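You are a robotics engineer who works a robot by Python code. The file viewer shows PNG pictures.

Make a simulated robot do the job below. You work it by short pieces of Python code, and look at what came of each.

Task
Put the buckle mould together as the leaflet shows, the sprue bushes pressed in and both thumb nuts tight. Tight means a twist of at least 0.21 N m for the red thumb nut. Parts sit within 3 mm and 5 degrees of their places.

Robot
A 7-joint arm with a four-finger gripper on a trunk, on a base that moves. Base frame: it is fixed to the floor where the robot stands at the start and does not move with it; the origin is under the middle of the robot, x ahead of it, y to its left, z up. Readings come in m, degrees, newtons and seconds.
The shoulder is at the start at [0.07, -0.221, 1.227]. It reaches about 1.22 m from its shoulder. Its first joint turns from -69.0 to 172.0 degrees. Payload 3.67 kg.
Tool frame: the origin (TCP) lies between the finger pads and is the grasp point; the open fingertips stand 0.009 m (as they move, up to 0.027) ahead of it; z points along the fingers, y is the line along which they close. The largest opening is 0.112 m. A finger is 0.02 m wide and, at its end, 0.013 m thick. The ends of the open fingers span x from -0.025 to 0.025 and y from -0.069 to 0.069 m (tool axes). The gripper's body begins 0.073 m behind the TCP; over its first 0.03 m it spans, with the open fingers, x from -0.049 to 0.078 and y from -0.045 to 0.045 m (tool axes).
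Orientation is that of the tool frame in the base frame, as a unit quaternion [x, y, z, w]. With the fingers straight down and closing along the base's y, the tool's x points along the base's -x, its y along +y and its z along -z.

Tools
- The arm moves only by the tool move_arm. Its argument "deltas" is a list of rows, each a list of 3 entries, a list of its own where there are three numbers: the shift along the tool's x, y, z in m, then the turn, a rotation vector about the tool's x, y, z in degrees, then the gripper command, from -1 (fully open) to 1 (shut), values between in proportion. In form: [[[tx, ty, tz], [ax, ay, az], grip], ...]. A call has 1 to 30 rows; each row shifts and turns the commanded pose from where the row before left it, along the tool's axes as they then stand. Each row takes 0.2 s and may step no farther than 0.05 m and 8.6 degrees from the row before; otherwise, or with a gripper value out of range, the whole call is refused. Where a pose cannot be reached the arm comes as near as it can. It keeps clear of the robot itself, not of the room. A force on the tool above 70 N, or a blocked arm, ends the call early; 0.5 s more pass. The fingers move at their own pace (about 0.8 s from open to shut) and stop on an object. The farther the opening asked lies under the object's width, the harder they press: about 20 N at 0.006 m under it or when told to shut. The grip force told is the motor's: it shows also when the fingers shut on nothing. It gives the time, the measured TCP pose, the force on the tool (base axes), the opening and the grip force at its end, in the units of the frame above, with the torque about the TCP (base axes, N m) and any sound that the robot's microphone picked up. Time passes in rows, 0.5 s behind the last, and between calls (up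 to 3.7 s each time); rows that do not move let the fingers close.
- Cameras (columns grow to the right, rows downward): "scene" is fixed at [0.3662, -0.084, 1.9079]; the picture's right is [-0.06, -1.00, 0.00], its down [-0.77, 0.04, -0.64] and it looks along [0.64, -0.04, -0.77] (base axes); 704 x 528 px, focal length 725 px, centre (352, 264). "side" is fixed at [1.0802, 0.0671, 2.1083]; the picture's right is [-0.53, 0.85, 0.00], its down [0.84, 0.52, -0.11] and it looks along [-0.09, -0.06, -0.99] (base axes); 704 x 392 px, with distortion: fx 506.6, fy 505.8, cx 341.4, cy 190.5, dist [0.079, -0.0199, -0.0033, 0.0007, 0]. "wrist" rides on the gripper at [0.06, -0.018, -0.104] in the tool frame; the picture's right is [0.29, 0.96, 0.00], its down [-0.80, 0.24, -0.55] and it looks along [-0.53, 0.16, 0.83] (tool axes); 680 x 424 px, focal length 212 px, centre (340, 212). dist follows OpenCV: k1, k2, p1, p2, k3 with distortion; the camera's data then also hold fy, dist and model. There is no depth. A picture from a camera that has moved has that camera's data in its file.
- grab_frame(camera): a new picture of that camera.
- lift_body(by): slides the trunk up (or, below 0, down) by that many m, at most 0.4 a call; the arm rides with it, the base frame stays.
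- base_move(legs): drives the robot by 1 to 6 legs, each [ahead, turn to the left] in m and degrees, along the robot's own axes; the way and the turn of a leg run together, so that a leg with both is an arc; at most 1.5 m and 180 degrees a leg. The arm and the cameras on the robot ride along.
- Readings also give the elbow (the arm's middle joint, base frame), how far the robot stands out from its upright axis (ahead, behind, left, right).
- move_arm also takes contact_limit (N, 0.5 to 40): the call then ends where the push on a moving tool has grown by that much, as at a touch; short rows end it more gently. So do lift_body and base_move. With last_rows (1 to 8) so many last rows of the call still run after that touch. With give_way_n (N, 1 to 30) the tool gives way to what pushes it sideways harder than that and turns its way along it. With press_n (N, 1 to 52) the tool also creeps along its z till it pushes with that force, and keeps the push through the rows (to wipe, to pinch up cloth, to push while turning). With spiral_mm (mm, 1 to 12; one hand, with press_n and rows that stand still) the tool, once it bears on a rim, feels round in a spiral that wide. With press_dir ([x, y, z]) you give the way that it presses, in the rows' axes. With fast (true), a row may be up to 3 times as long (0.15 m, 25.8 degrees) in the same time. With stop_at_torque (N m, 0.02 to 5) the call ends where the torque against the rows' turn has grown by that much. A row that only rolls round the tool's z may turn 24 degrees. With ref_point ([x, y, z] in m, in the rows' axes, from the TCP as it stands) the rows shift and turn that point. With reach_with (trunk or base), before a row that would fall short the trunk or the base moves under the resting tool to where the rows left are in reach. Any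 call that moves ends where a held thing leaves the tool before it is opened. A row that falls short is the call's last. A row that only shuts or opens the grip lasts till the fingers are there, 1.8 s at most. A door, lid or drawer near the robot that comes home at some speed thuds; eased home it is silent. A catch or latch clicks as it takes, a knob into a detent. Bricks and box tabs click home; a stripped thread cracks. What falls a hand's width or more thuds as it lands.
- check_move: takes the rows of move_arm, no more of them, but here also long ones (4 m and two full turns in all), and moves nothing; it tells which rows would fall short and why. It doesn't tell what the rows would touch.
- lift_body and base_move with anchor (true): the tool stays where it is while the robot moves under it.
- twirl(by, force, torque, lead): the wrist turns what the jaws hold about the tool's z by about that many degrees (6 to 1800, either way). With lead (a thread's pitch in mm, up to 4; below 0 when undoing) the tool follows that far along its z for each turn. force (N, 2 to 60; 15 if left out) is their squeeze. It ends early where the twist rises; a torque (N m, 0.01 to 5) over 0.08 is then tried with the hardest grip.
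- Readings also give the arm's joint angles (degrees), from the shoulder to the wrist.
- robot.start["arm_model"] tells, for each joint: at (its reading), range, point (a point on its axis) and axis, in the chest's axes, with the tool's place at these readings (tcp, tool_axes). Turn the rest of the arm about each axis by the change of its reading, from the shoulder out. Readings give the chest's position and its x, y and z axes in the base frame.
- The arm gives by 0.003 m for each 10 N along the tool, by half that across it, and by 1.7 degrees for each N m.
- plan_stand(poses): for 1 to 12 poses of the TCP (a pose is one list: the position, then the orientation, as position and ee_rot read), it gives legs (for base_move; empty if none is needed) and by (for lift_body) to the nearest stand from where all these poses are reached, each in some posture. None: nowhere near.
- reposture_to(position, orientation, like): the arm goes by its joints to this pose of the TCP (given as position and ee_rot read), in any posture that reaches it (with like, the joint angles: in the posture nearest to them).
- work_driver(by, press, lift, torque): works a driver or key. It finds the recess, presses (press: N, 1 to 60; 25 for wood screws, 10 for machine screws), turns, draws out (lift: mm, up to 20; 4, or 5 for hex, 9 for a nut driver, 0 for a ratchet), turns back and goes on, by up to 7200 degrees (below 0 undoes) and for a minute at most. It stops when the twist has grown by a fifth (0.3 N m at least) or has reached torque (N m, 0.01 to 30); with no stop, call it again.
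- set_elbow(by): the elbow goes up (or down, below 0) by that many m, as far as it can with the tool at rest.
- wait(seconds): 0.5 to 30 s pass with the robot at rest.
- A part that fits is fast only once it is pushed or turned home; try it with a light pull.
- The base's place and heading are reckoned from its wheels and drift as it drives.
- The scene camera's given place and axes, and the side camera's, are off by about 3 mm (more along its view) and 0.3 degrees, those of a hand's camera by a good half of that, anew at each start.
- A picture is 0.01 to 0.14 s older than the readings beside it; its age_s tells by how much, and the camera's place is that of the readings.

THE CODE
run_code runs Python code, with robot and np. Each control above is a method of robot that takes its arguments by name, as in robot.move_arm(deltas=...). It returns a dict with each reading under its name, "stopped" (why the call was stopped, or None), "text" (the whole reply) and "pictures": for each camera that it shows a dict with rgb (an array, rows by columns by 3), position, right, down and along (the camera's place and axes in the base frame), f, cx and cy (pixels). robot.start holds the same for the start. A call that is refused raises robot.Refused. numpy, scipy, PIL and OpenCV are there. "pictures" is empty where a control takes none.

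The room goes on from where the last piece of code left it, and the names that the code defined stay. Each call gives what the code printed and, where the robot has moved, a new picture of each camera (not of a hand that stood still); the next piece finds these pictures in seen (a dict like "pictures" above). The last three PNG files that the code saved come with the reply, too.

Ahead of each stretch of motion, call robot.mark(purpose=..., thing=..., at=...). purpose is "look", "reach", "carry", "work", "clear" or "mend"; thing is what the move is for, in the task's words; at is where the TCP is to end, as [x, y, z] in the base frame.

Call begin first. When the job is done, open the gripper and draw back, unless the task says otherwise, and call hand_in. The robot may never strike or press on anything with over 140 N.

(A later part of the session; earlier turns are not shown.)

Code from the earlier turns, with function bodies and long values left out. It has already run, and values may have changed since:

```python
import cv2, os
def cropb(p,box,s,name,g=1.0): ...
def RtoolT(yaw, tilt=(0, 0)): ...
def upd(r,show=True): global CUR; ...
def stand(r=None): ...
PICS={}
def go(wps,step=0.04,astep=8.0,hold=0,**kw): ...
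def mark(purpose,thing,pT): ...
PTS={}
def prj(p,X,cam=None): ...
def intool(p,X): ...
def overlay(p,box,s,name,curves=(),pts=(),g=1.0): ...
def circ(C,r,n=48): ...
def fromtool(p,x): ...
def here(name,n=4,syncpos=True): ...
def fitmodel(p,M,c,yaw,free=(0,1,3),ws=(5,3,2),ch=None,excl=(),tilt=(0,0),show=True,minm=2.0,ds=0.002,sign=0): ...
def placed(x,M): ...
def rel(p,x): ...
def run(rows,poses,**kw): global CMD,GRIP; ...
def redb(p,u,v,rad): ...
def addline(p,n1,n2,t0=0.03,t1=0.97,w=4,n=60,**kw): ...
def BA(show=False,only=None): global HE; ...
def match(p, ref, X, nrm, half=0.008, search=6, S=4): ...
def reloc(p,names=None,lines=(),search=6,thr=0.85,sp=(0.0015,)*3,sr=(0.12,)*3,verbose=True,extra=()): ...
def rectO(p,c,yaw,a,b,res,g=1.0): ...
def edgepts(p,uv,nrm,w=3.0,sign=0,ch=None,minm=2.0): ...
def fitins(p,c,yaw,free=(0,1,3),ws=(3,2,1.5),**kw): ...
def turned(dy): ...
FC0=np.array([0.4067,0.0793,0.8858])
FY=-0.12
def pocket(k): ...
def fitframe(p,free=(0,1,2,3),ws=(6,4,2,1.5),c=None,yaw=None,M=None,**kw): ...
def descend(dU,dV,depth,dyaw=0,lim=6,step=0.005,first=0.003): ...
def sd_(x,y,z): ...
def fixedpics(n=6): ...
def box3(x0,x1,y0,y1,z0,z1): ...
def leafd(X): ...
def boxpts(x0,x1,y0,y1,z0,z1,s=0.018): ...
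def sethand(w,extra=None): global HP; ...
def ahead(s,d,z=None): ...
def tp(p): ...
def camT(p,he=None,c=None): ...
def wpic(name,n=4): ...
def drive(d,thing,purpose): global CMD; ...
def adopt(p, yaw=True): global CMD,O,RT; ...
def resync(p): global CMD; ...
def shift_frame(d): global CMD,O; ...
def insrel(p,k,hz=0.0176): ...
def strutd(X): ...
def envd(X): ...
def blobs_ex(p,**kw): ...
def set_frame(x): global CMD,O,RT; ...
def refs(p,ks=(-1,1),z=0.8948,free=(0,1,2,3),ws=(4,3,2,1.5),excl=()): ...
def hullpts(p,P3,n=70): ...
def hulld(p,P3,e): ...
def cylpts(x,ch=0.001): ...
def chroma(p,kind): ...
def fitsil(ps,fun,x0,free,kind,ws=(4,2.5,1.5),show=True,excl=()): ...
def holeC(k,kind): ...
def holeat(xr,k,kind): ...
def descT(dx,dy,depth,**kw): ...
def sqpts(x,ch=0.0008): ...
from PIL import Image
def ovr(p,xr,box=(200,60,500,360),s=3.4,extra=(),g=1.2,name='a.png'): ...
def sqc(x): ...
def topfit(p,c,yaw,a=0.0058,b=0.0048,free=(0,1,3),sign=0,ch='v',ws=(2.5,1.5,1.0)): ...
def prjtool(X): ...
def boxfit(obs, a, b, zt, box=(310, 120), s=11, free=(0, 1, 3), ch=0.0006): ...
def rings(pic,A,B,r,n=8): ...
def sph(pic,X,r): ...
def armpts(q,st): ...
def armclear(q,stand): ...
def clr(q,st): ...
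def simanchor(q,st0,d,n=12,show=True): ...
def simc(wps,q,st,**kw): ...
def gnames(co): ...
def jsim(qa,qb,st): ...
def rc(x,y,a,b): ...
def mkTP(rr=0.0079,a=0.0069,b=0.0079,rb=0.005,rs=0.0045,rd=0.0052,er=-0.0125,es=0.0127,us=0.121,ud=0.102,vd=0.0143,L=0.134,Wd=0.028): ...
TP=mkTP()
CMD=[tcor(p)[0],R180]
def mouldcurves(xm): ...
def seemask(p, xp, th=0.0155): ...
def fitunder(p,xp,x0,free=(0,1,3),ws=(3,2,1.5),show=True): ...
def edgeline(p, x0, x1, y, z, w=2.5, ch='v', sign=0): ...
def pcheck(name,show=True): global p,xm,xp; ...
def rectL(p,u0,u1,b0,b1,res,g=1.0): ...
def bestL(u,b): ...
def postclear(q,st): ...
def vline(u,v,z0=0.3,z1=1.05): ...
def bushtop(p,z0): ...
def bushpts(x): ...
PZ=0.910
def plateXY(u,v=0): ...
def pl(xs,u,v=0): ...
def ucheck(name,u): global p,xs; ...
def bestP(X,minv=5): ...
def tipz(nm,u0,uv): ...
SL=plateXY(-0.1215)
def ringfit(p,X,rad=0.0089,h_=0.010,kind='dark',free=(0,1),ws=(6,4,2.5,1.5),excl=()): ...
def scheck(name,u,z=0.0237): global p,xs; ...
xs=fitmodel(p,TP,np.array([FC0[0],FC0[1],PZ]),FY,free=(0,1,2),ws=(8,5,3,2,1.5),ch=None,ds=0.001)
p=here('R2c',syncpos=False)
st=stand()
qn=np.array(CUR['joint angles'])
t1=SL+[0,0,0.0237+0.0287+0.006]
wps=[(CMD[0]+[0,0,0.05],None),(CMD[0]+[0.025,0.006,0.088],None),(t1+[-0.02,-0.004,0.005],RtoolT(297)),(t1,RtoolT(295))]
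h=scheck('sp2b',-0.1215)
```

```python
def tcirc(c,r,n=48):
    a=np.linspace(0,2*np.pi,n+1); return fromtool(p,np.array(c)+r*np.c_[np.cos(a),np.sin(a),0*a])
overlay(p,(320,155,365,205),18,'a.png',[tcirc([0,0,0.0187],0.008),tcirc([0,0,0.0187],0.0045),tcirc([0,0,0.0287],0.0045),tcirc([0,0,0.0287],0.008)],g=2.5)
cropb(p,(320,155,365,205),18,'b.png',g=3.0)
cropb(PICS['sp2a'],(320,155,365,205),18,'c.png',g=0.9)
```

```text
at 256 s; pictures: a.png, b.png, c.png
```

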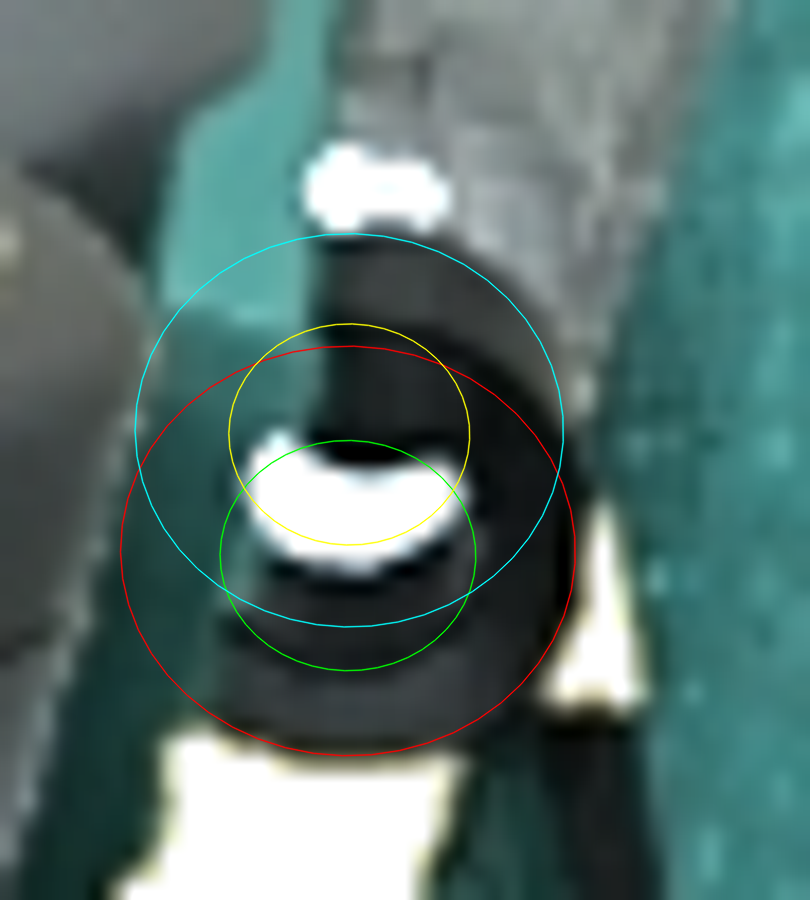

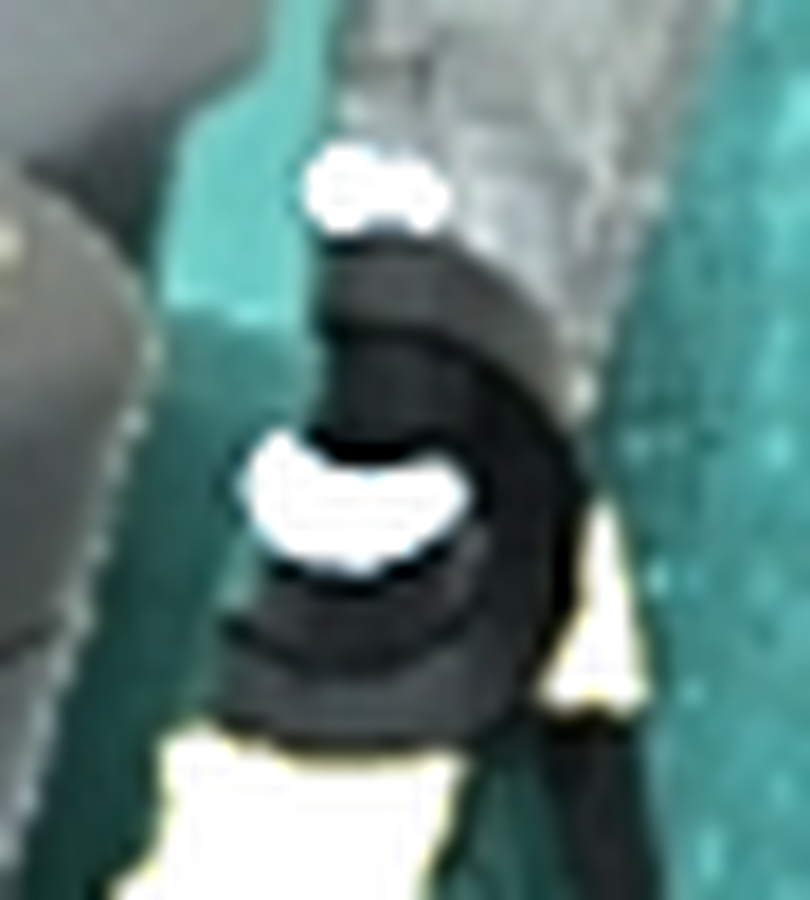

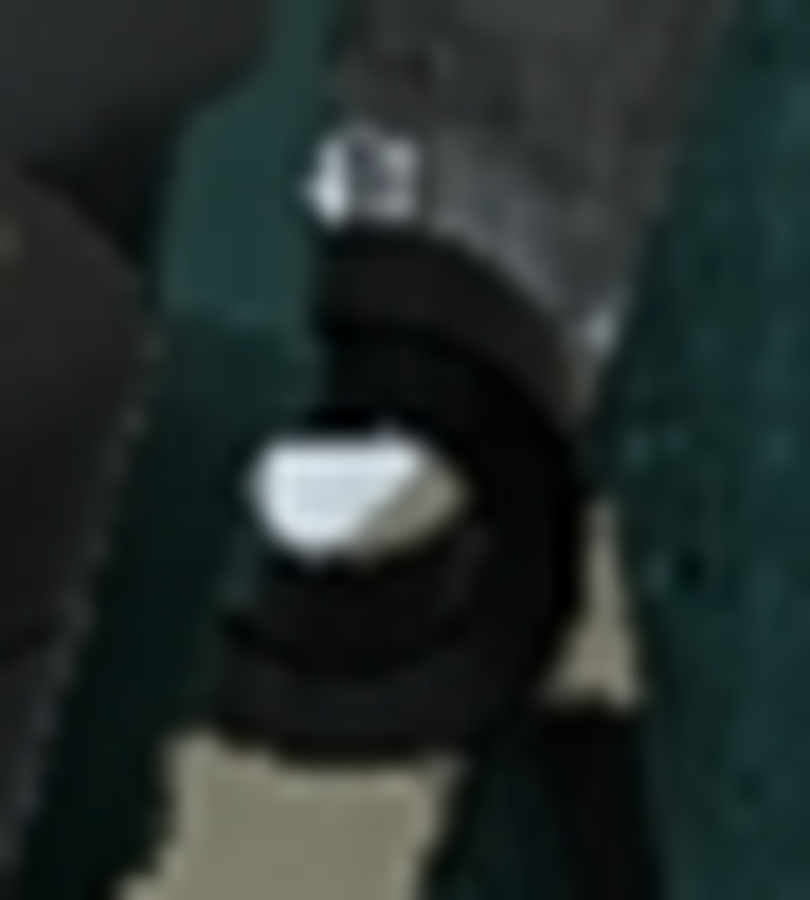

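```python
ks=list(PICS.keys()); print(ks[-40:])
for k in ks[-30:]:
    pp=PICS[k]
    try:
        uv=prj(pp,SL+[0,0,0.0237])[0]; print(k,uv.round(0),intool(pp,SL).round(3))
    except Exception as e: print(k,e)
```

```text
['S1c', 'S1p', 'S1i', 'S1d', 'P0', 'P1', 'P2', 'P3', 'P4', 'P5', 'P6', 'P7', 'P8', 'P9', 'P10', 'U1h', 'U1g', 'U1c', 'U1p', 'U1i', 'U1j', 'U1k', 'U2h', 'U2g', 'U2c', 'U2p', 'U2i', 'U2k', 'R1h', 'R1g', 'R1c', 'R1p', 'R1i', 'R1j', 'R1k', 'R2h', 'R2g', 'R2c', 'sp2a', 'sp2b']
P6 [214. -45.] [ 0.11  -0.153  0.216]
P7 [307. 254.] [-0.123 -0.003  0.099]
P8 [305. 282.] [-0.119  0.     0.058]
P9 [297. 327.] [-0.117 -0.     0.012]
P10 [297. 327.] [-0.117 -0.     0.012]
U1h [1192.  -77.] [0.168 0.22  0.024]
U1g [1967. -220.] [ 0.169  0.219 -0.013]
U1c [1988. -226.] [ 0.169  0.219 -0.013]
U1p [461. 205.] [0.007 0.089 0.05 ]
U1i [480. 222.] [0.007 0.092 0.03 ]
U1j [480. 222.] [0.007 0.092 0.03 ]
U1k [480. 222.] [0.007 0.092 0.03 ]
U2h [1436. -179.] [0.191 0.241 0.024]
U2g [2823. -506.] [ 0.193  0.242 -0.012]
U2c [2885. -524.] [ 0.194  0.242 -0.013]
U2p [553. 203.] [0.026 0.152 0.051]
U2i [580. 222.] [0.025 0.151 0.029]
U2k [580. 222.] [0.025 0.151 0.029]
R1h [487.  51.] [0.077 0.028 0.007]
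R1g [609.   9.] [ 0.08   0.025 -0.029]
R1c [608.  15.] [ 0.079  0.026 -0.029]
R1p [538. 292.] [-0.066  0.235  0.058]
R1i [553. 306.] [-0.064  0.235  0.041]
R1j [555. 309.] [-0.065  0.235  0.038]
R1k [567. 321.] [-0.064  0.236  0.027]
R2h [75. 58.] [ 0.037 -0.1    0.006]
R2g [-96.  54.] [ 0.038 -0.095 -0.03 ]
R2c [-93.  59.] [ 0.036 -0.097 -0.028]
sp2a [338. 177.] [-0.001 -0.     0.056]
sp2b [340. 180.] [-0.001  0.001  0.053]
at 256 s; pictures: none, as the robot has not moved
```

```python
ims=[]
for k in ['U1p','U1k','R1h','U2p','P10','R2h']:
    pp=PICS[k]
    x_=fitmodel(pp,TP,np.array([FC0[0],FC0[1],PZ]),FY,free=(0,1,2,3),ws=(6,4,3,2,1.5),ch=None,ds=0.001)
    B=pl(x_,-0.1215); uv=prj(pp,B+[0,0,0.012])[0]; u,v=int(uv[0]),int(uv[1])
    overlay(pp,(u-22,v-24,u+22,v+24),11,'t.png',[circ(B,0.0045),circ(B+[0,0,0.0237],0.003),circ(B+[0,0,0.0207],0.004)],g=1.3)
    ims.append(np.array(Image.open('t.png')))
Image.fromarray(np.vstack([np.hstack(ims[:3]),np.hstack(ims[3:])])).save('a.png')
```

```text
fit [0.4071 0.08   0.9095] yaw 0.23 tilt [0. 0.] inl 975/1137 rms 0.21 sd [0.03 0.02 0.04 0.19]
fit [0.4077 0.0791 0.9113] yaw 0.22 tilt [0. 0.] inl 976/1135 rms 0.21 sd [0.03 0.02 0.03 0.18]
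fit [0.4073 0.0795 0.9106] yaw -0.07 tilt [0. 0.] inl 170/214 rms 0.23 sd [0.05 0.1  0.12 0.95]
fit [0.4076 0.0803 0.91  ] yaw 0.20 tilt [0. 0.] inl 950/1139 rms 0.23 sd [0.03 0.02 0.03 0.2 ]
fit [0.4022 0.0796 0.91  ] yaw 0.04 tilt [0. 0.] inl 766/787 rms 0.18 sd [0.03 0.01 0.04 0.24]
fit [0.4064 0.0793 0.9111] yaw -0.18 tilt [0. 0.] inl 168/196 rms 0.23 sd [0.05 0.14 0.1  0.98]
at 256 s; pictures: t.png, a.png
```

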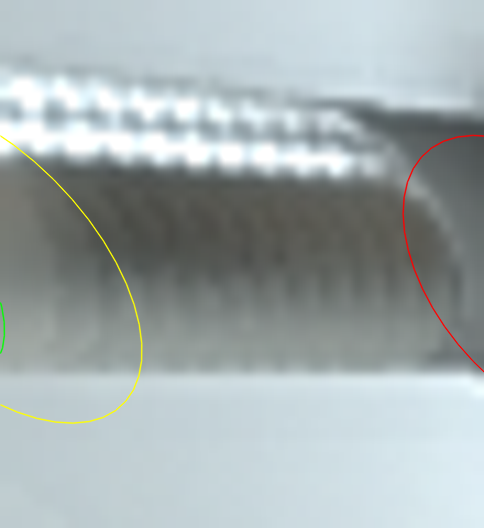

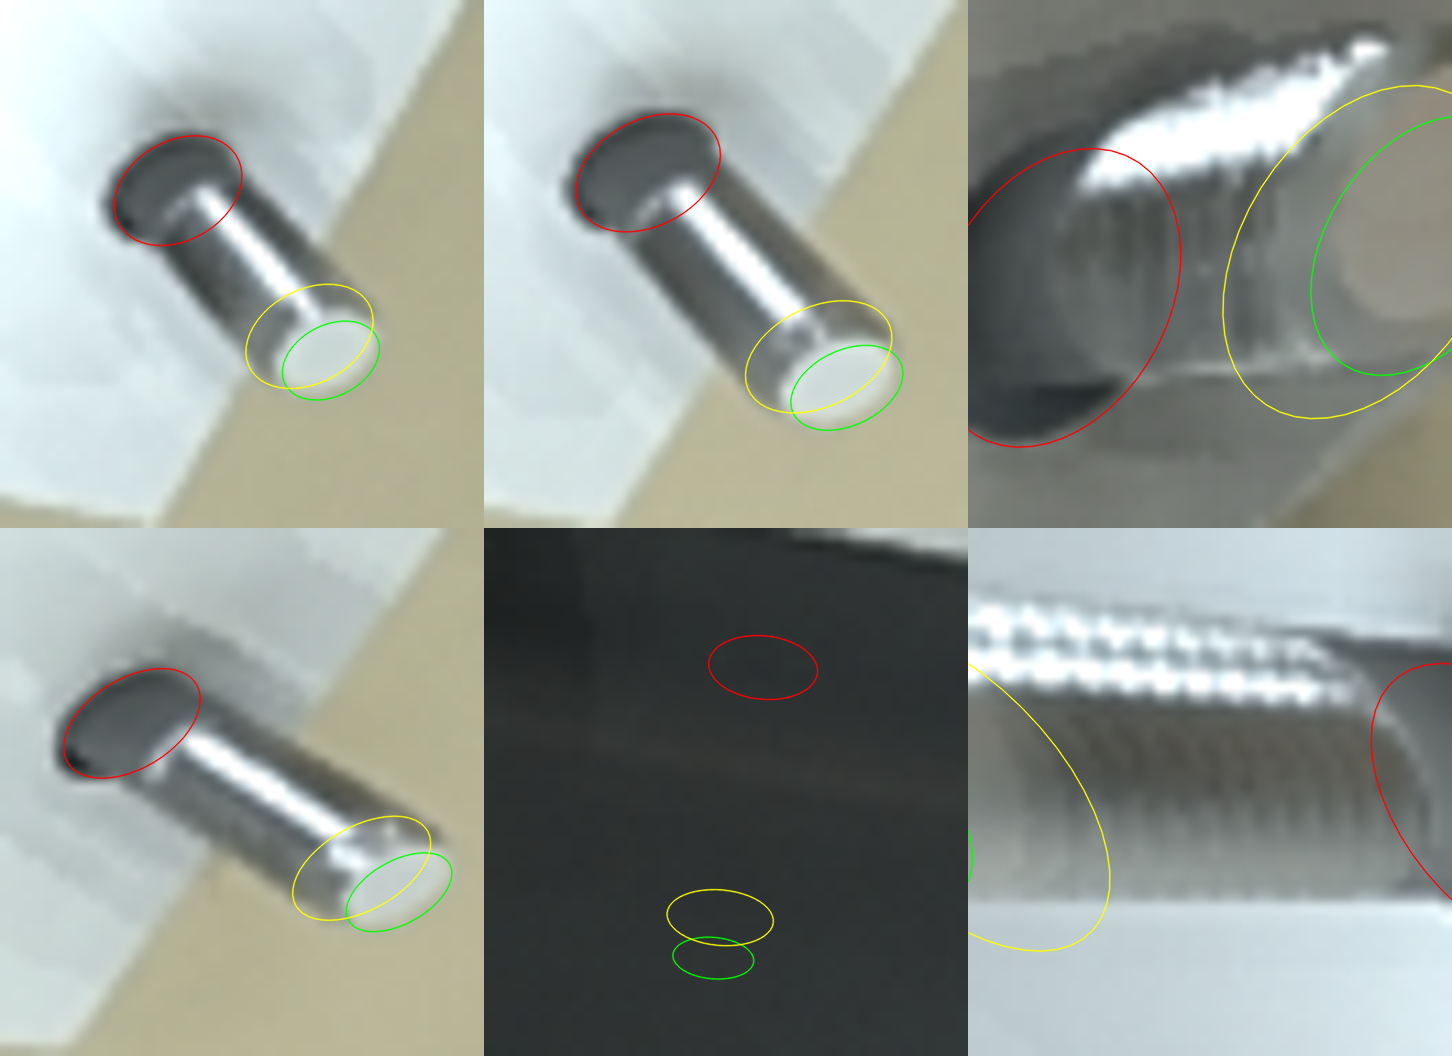

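```python
def gam(pp,box,s,ga=0.5):
    im=(255*(np.clip(pp['rgbf'],0,255)/255)**ga).astype(np.uint8)
    return np.array(Image.fromarray(im).crop(box).resize(((box[2]-box[0])*s,(box[3]-box[1])*s),Image.BICUBIC))
box=(325,155,360,200)
ims=[]
for k,u in [('R1p',.1215),('R1i',.1215),('R1j',.1215),('R2c',0),('sp2a',-.1215),('sp2b',-.1215)]:
    pp=PICS[k]; ims.append(gam(pp,box,13,0.6))
    if u:
        x_=fitmodel(pp,TP,np.array([FC0[0],FC0[1],PZ]),FY,free=(0,1,2,3),ws=(6,4,3,2,1.5),ch=None,ds=0.001); print(k,intool(pp,pl(x_,u)).round(4))
Image.fromarray(np.vstack([np.hstack(ims[:3]),np.hstack(ims[3:])])).save('a.png')
```

```text
fit [0.4093 0.0799 0.9102] yaw -0.04 tilt [0. 0.] inl 803/1081 rms 0.23 sd [0.09 0.03 0.08 0.28]
R1p [-0.0012 -0.0022  0.0575]
fit [0.4065 0.079  0.9104] yaw -0.06 tilt [0. 0.] inl 837/1101 rms 0.23 sd [0.08 0.02 0.06 0.25]
R1i [0.0006 0.0011 0.0399]
fit [0.4068 0.079  0.9092] yaw -0.14 tilt [0. 0.] inl 871/1110 rms 0.22 sd [0.07 0.02 0.06 0.25]
R1j [-0.      0.0002  0.0388]
fit [0.4068 0.0787 0.9109] yaw -0.07 tilt [0. 0.] inl 433/565 rms 0.24 sd [0.05 0.05 0.11 0.57]
sp2a [-0.0001 -0.0001  0.0549]
fit [0.4066 0.0791 0.9104] yaw -0.05 tilt [0. 0.] inl 416/548 rms 0.22 sd [0.04 0.05 0.11 0.63]
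sp2b [-0.0005  0.0012  0.0523]
at 256 s; pictures: a.png
```

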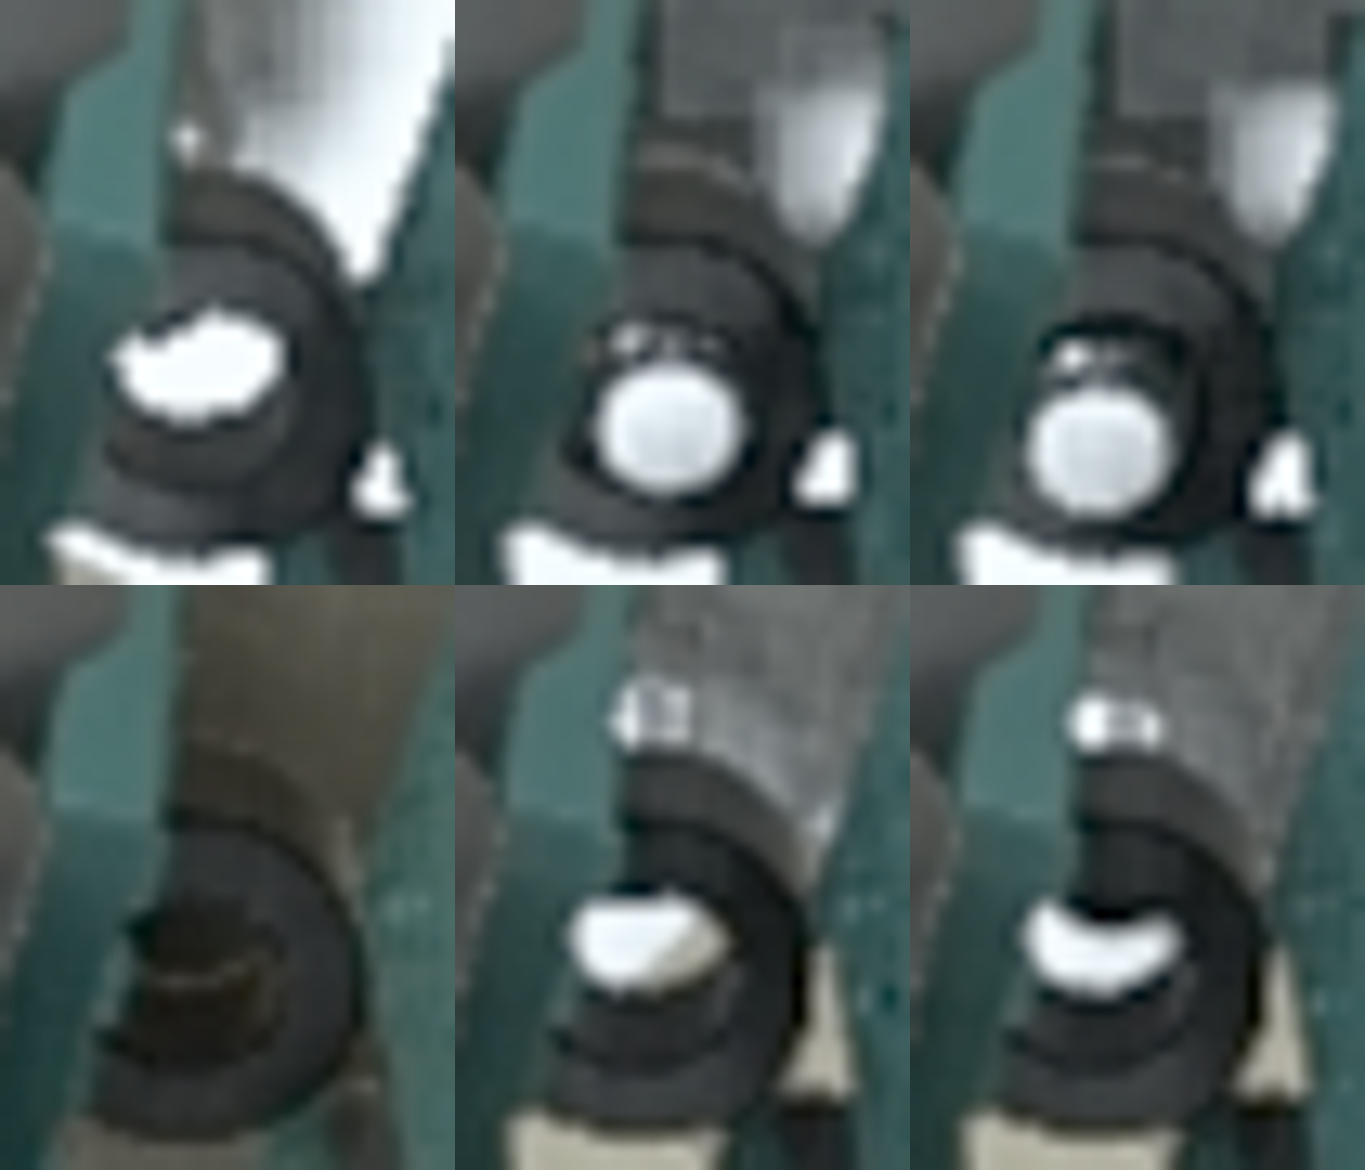

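```python
np.set_printoptions(linewidth=220)
for k in ['sp2a','sp2b']:
    pp=PICS[k]; print(k); print(np.arange(332,348)); 
    for v in range(176,188): print(v,pp['rgbf'][v,332:348].mean(1).astype(int))
pp=PICS['R1j']; print('R1j')
print(prjtool([[0,0,0.0287],[0,0,0.0187],[0,0,0.0151],[-0.003,0,0.0287],[-0.0045,0.0013,0.0287],[0.0043,-0.0013,0.0187]]).round(1))
pp=PICS['sp2b']
for fr in [(0,1,2,3),(0,1,3),(0,1,2),(0,1,2,3,4,5)]:
    try:
        x_=fitmodel(pp,TP,np.array([FC0[0],FC0[1],PZ]),FY,free=fr,ws=(6,4,3,2,1.5),ch=None,ds=0.001); print(fr,intool(pp,pl(x_,-0.1215)).round(4))
    except Exception as e: print(fr,e)
overlay(pp,(230,60,400,200),7,'a.png',placed(xs,TP),g=0.9)
```

```text
sp2a
[332 333 334 335 336 337 338 339 340 341 342 343 344 345 346 347]
176 [35 35 36 38 42 37 16 12 13 14 16 15 12 13  7  4]
177 [34 35 36 40 43 28 12 10 10 10 12 13 12 13  8  6]
178 [31 32 32 36 33 12  6  3 14 41 17  6  8 11  7  6]
179 [ 29  25  43  97 105 104 103 103 111 138 109  56  12   4   5   6]
180 [ 25  25 103 218 236 235 232 231 234 238 223 133  56  11   5   7]
181 [ 22  49 145 238 244 241 238 233 236 232 198 138 108  47   6   6]
182 [ 20  49 145 239 242 235 232 230 225 197 141 130 132  73  16   5]
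183 [ 23  30 109 228 244 239 236 227 183 140 126 130  99  45   9   6]
184 [ 25  34  64 158 228 238 229 192 140 126 109  80  41  24  23  12]
185 [ 27  40  36  57 108 140 116 102  87  61  42  24  11  23  26  12]
186 [30 39 27 11 18 42 21 26 29 12  9 11 16 25 17 10]
187 [37 44 28 18 15 11  8  8  9 11 14 14 18 25 14 11]
sp2b
[332 333 334 335 336 337 338 339 340 341 342 343 344 345 346 347]
176 [34 35 37 37 41 37 16 11 13 13 16 15 12 13  7  4]
177 [34 35 36 39 40 27 13 11 13 14 16 15 12 11  7  5]
178 [31 31 31 36 37 16 11  8 12 12 14 13 11 10  7  5]
179 [29 25 47 97 53  7  1  4  6  6  4  3  4  5  6  5]
180 [ 25  27 111 217 144  66  16   0   0   0  13  33  36  12   6   7]
181 [ 21  51 150 242 233 169 112  86  72  84 101 121 109  48   6   6]
182 [ 20  52 149 241 246 239 228 202 179 196 212 215 162  75  13   5]
183 [ 23  30 110 230 245 241 236 231 229 229 226 222 137  51   8   6]
184 [ 25  33  64 160 231 238 234 231 234 229 190 119  53  24  23  11]
185 [ 27  39  35  58 107 137 142 167 167 116  79  28   5  22  26  11]
186 [30 38 25  7 13 38 43 64 64 22  3  5 13 22 16 10]
187 [37 42 28 15 12  7  5  6  6  7 12 11 16 24 13 11]
R1j
[[338.9 178.7]
 [338.8 185.5]
 [338.8 188.1]
 [337.6 182.6]
 [338.8 185. ]
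 [338.8 179. ]]
fit [0.4066 0.0791 0.9104] yaw -0.05 tilt [0. 0.] inl 416/548 rms 0.22 sd [0.04 0.05 0.11 0.63]
(0, 1, 2, 3) [-0.0005  0.0012  0.0523]
fit [0.4067 0.0792 0.91  ] yaw 0.02 tilt [0. 0.] inl 432/556 rms 0.25 sd [0.03 0.03 0.54]
(0, 1, 3) [-0.0004  0.0011  0.0527]
fit [0.4065 0.079  0.9105] yaw -0.12 tilt [0. 0.] inl 418/543 rms 0.22 sd [0.04 0.03 0.09]
(0, 1, 2) [-0.0005  0.0012  0.0522]
fit [0.4067 0.0792 0.9097] yaw -0.00 tilt [1.09 0.33] inl 429/552 rms 0.22 sd [0.05 0.06 0.19 0.95 4.35 2.48]
(0, 1, 2, 3, 4, 5) [-0.0004  0.0011  0.0523]
at 256 s; pictures: a.png
```

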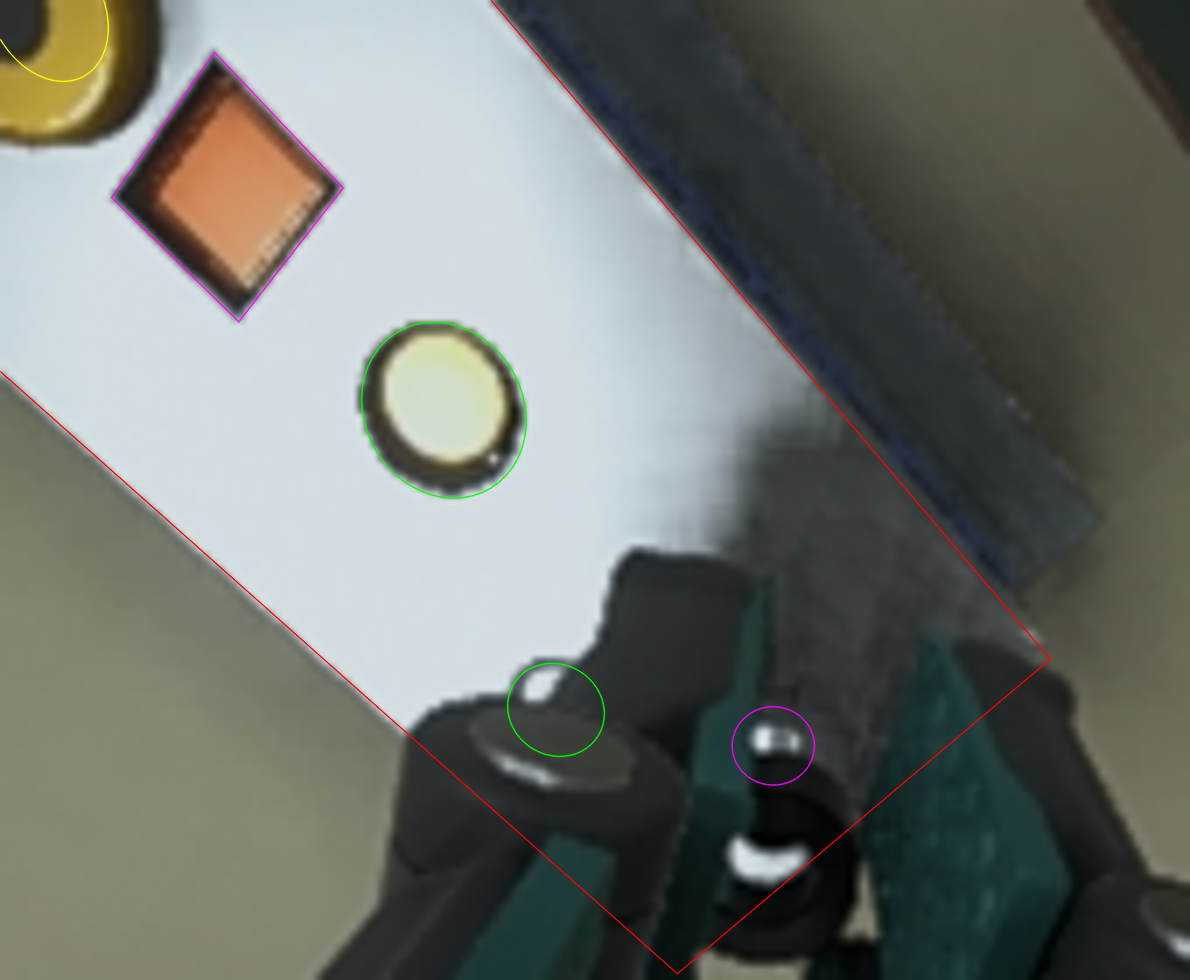

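```python
r=descT(0.0004,0.0009,0.0523-0.0287+0.001,lim=5,first=-0.0003,step=0.004)
h=scheck('sp2c',-0.1215)
Image.fromarray(gam(p,(320,150,365,205),16,0.6)).save('b.png')
```

```text
t 258.1 stop stopped in row 7: the force on the tool changed by as much as was asked; the commanded pose now lies on the row's line, as far along as the tool got pos [ 1.0537 -0.0579  0.9465] F [-1.5, 0.1, 1.0] T [0.03, 0.0, 0.0] w 0.0139 20.2 q [135.6, -7.4, -5.7, 108.2, 19.4, -29.3, -3.1] sw -9
   T [0.2863 0.0804 0.9465] err mm [1.3 1.  5.5] deg [-0.32  0.17 -0.  ] FT [ 1.2 -0.9  1. ] TT [-0.03  0.02  0.  ] chestz 1.2284 []
   went down 15.9 mm
   pic pose [0.2857 0.0802 0.9465] minus cmd [ 0.6  0.8 -3.2]
fit [0.4066 0.08   0.9098] yaw -0.15 tilt [0. 0.] inl 431/533 rms 0.23 sd [0.04 0.04 0.09 0.52]
stud foot [-0.0006  0.0004  0.0367] tip [-0.0005  0.0004  0.013 ]
at 258 s; pictures: scene, wrist, side, a.png, b.png
```

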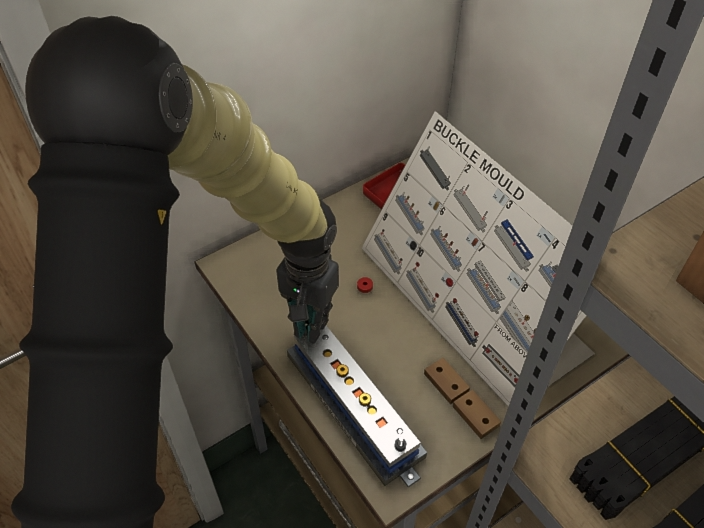

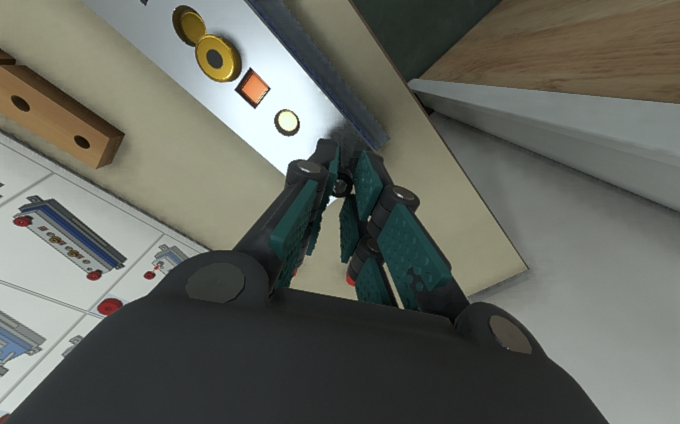

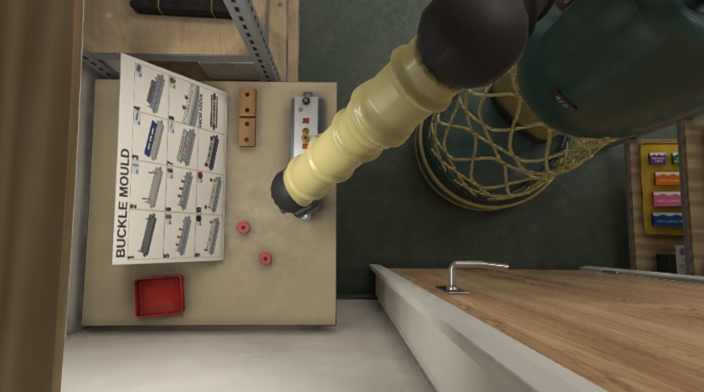

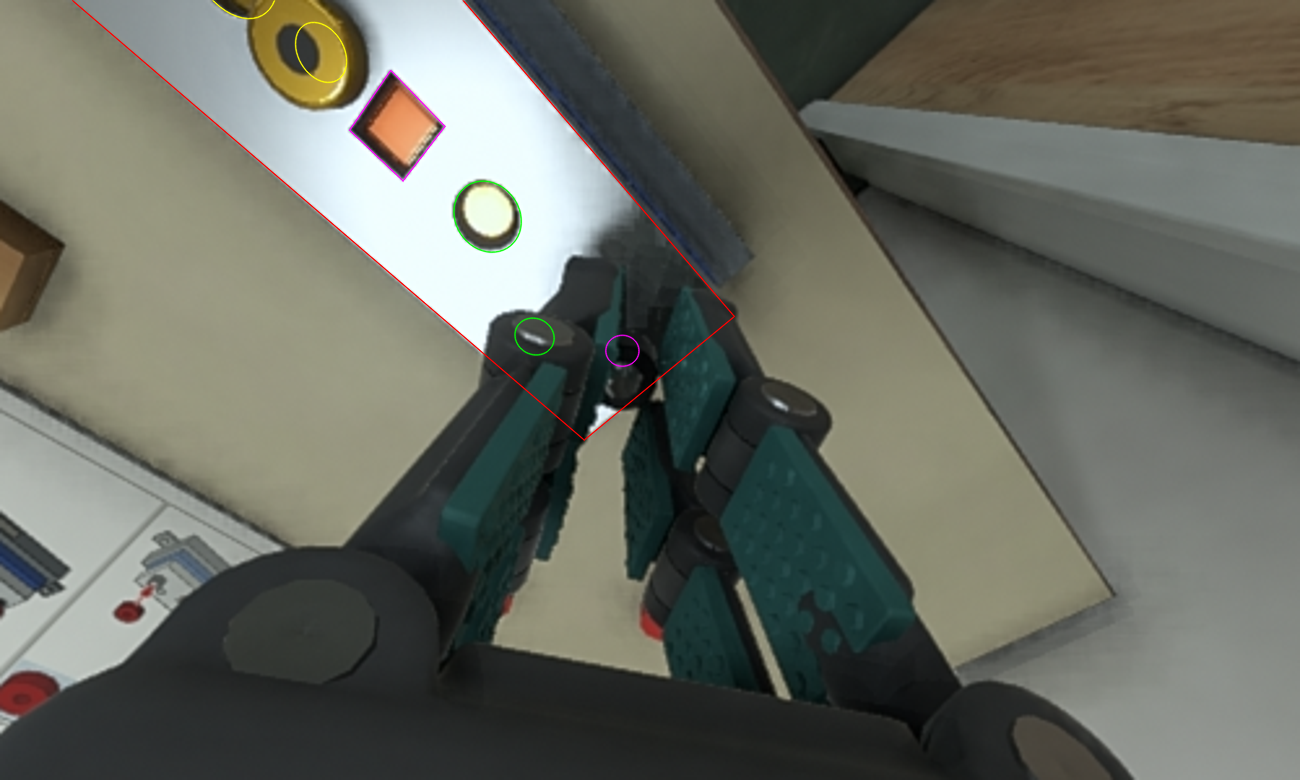

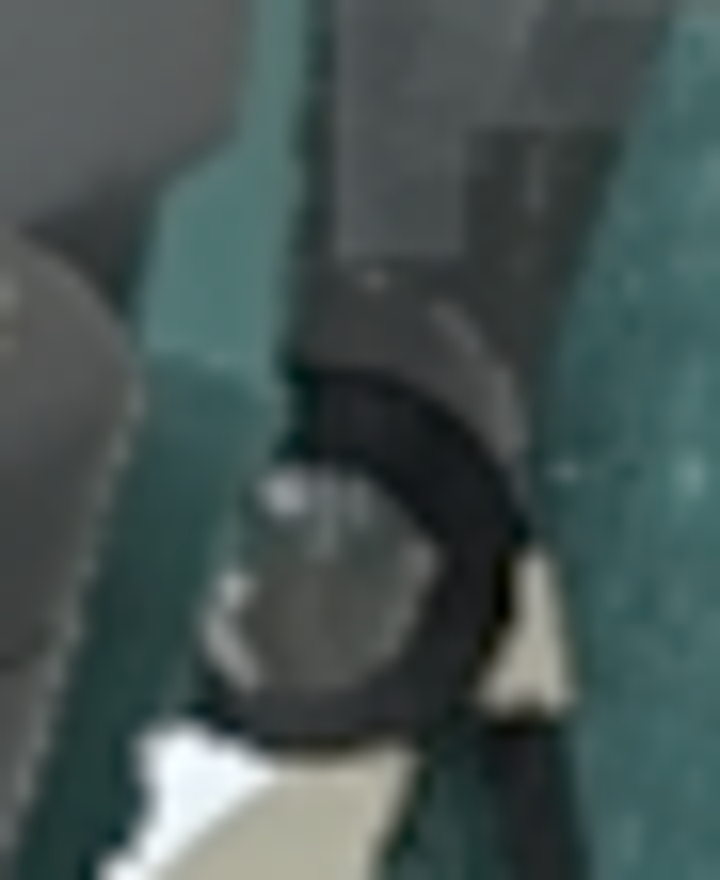

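```python
def gover(pp,box,s,name,curves,ga=0.5):
    q=dict(pp); q['rgbf']=255*(np.clip(pp['rgbf'],0,255)/255)**ga
    im=np.array(Image.fromarray(q['rgbf'].astype(np.uint8)).crop(box).resize(((box[2]-box[0])*s,(box[3]-box[1])*s),Image.BICUBIC))
    cols=[(255,0,0),(0,255,0),(255,255,0),(0,255,255),(255,0,255)]
    for i,c in enumerate(curves):
        uv=(prjtool(c)-box[:2]+.5)*s; cv2.polylines(im,[np.round(uv*16).astype(np.int32)],False,cols[i%5],1,cv2.LINE_AA,4)
    if name: Image.fromarray(im).save(name)
    return im
p2=here('sp2d',n=12,syncpos=False)
box=(322,160,358,202)
a=gover(p2,box,20,None,[circ([0,0,0.0187],0.008),circ([0,0,0.0187],0.0045),circ([0,0,0.013],0.003)],0.45)
b=gover(p2,box,20,None,[],0.45)
Image.fromarray(np.hstack([a,b])).save('a.png')
a=gover(PICS['R1j'],box,20,None,[circ([0,0,0.0187],0.008),circ([0,0,0.0187],0.0045),circ([0,0,0.0151],0.003)],0.6)
b=gover(PICS['R1k'],box,20,None,[circ([0,0,0.0187],0.008),circ([0,0,0.0187],0.0045),circ([0,0,0.005],0.003)],0.6)
Image.fromarray(np.hstack([a,b])).save('b.png')
```

```text
pic pose [0.2857 0.0802 0.9465] minus cmd [ 0.6  0.8 -3.2]
at 258 s; pictures: a.png, b.png
```

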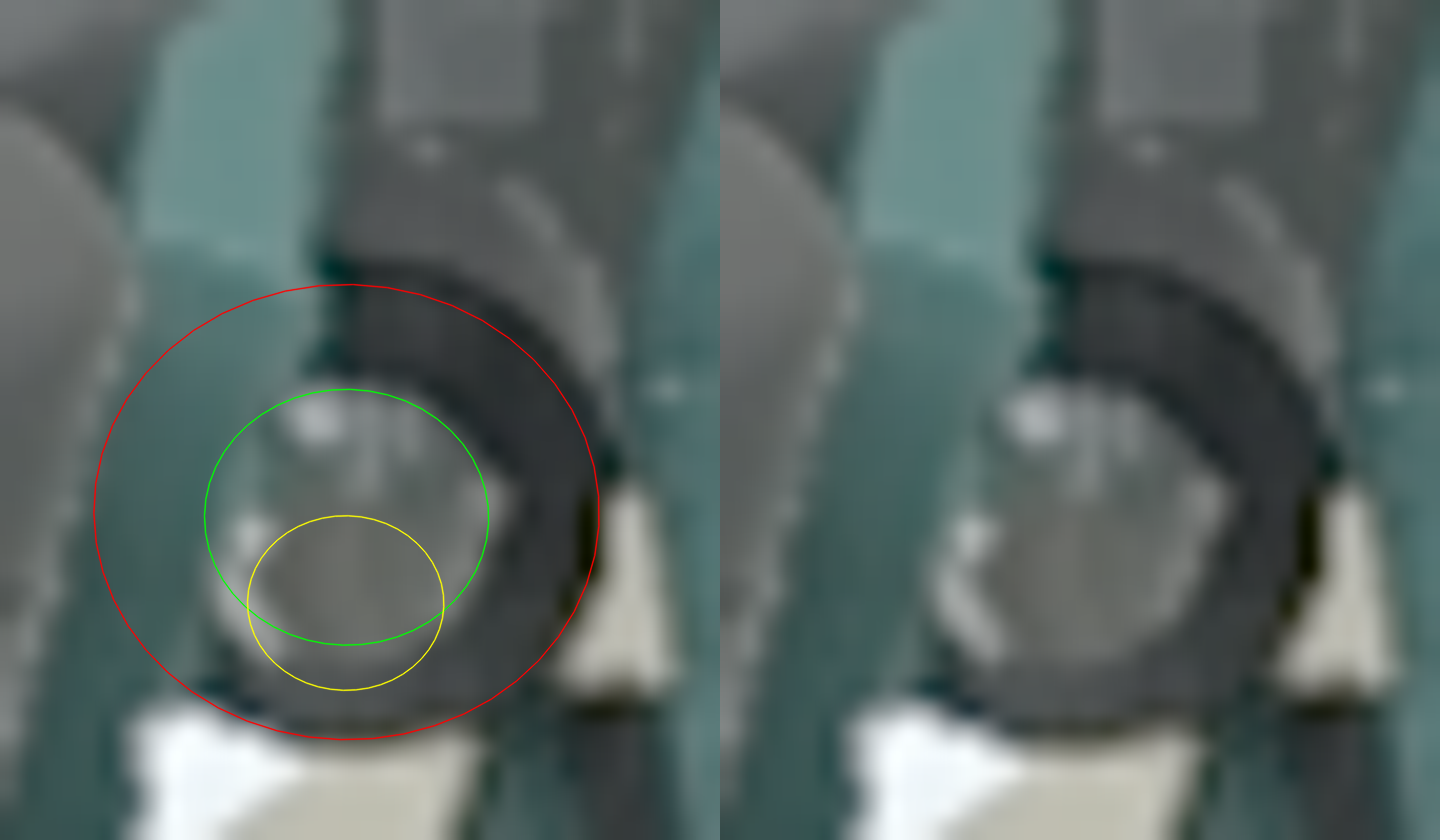

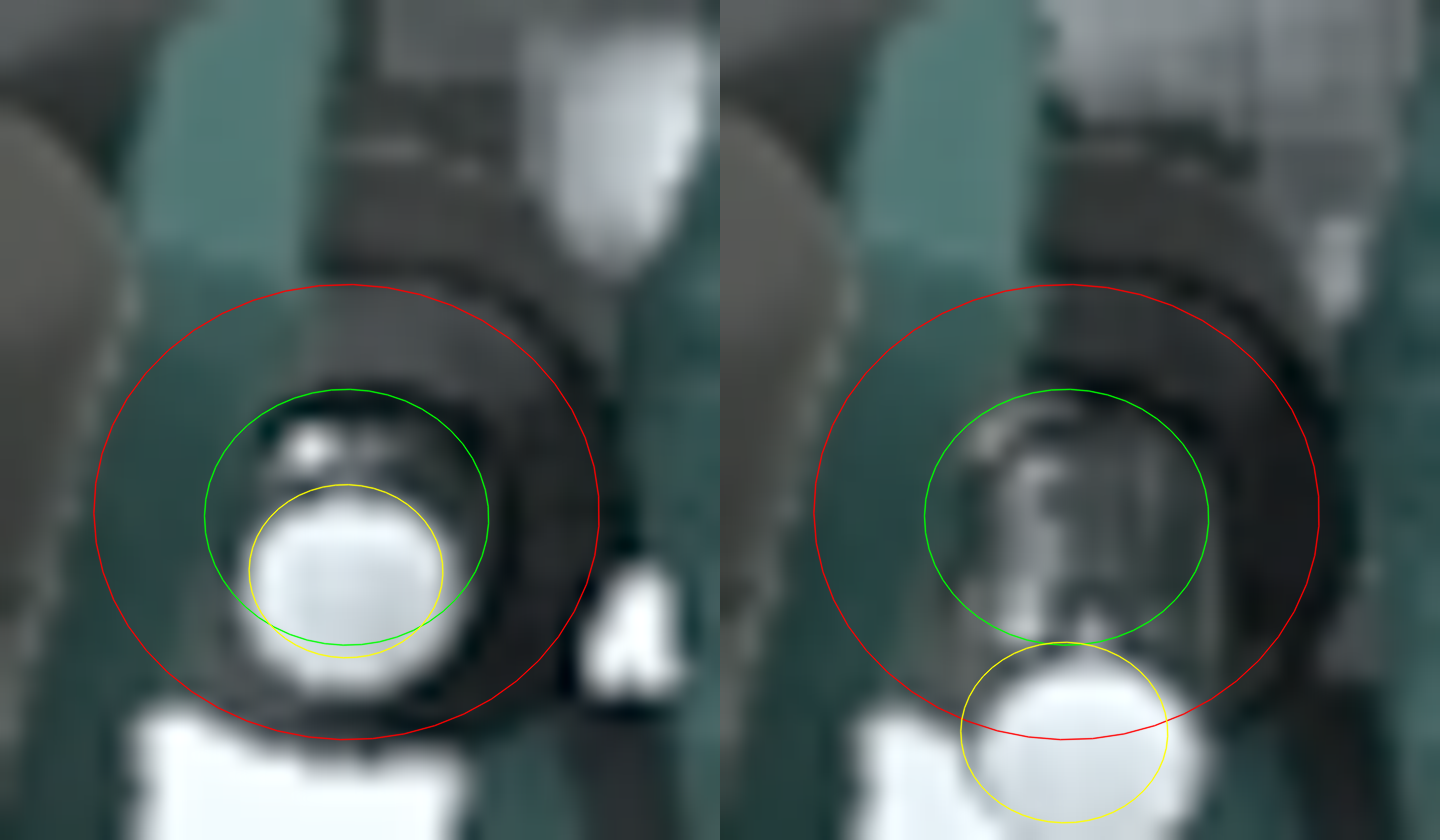

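```python
r=descT(0.0006,-0.0001,0.0115,lim=5,first=-0.0002,step=0.003)
h=scheck('sp2e',-0.1215)
gover(p,(322,160,358,202),20,'b.png',[circ([0,0,0.0187],0.008),circ([0,0,0.0187],0.0045),circ([0,0,h[2]-0.0237],0.003)],0.5);
```

```text
t 259.8 stop stopped in row 6: the force on the tool changed by as much as was asked; the commanded pose now lies on the row's line, as far along as the tool got pos [ 1.0529 -0.0572  0.939 ] F [-0.3, 0.8, 1.4] T [0.03, -0.02, 0.03] w 0.0139 20.3 q [134.9, -7.2, -5.5, 108.2, 19.4, -28.5, -3.1] sw -9
   T [0.2866 0.0794 0.939 ] err mm [1.2 0.5 0.8] deg [-0.32  0.17 -0.  ] FT [-0.2 -0.8  1.4] TT [-0.01  0.03  0.03] chestz 1.2284 []
   went down 7.5 mm
   pic pose [0.286  0.0791 0.9388] minus cmd [ 0.6  0.2 -3.4]
fit [0.4064 0.0799 0.91  ] yaw -0.19 tilt [0. 0.] inl 419/520 rms 0.23 sd [0.05 0.05 0.09 0.54]
stud foot [-0.0016  0.0003  0.0288] tip [-0.0016  0.0003  0.0051]
at 260 s; pictures: scene, wrist, side, a.png, b.png
```

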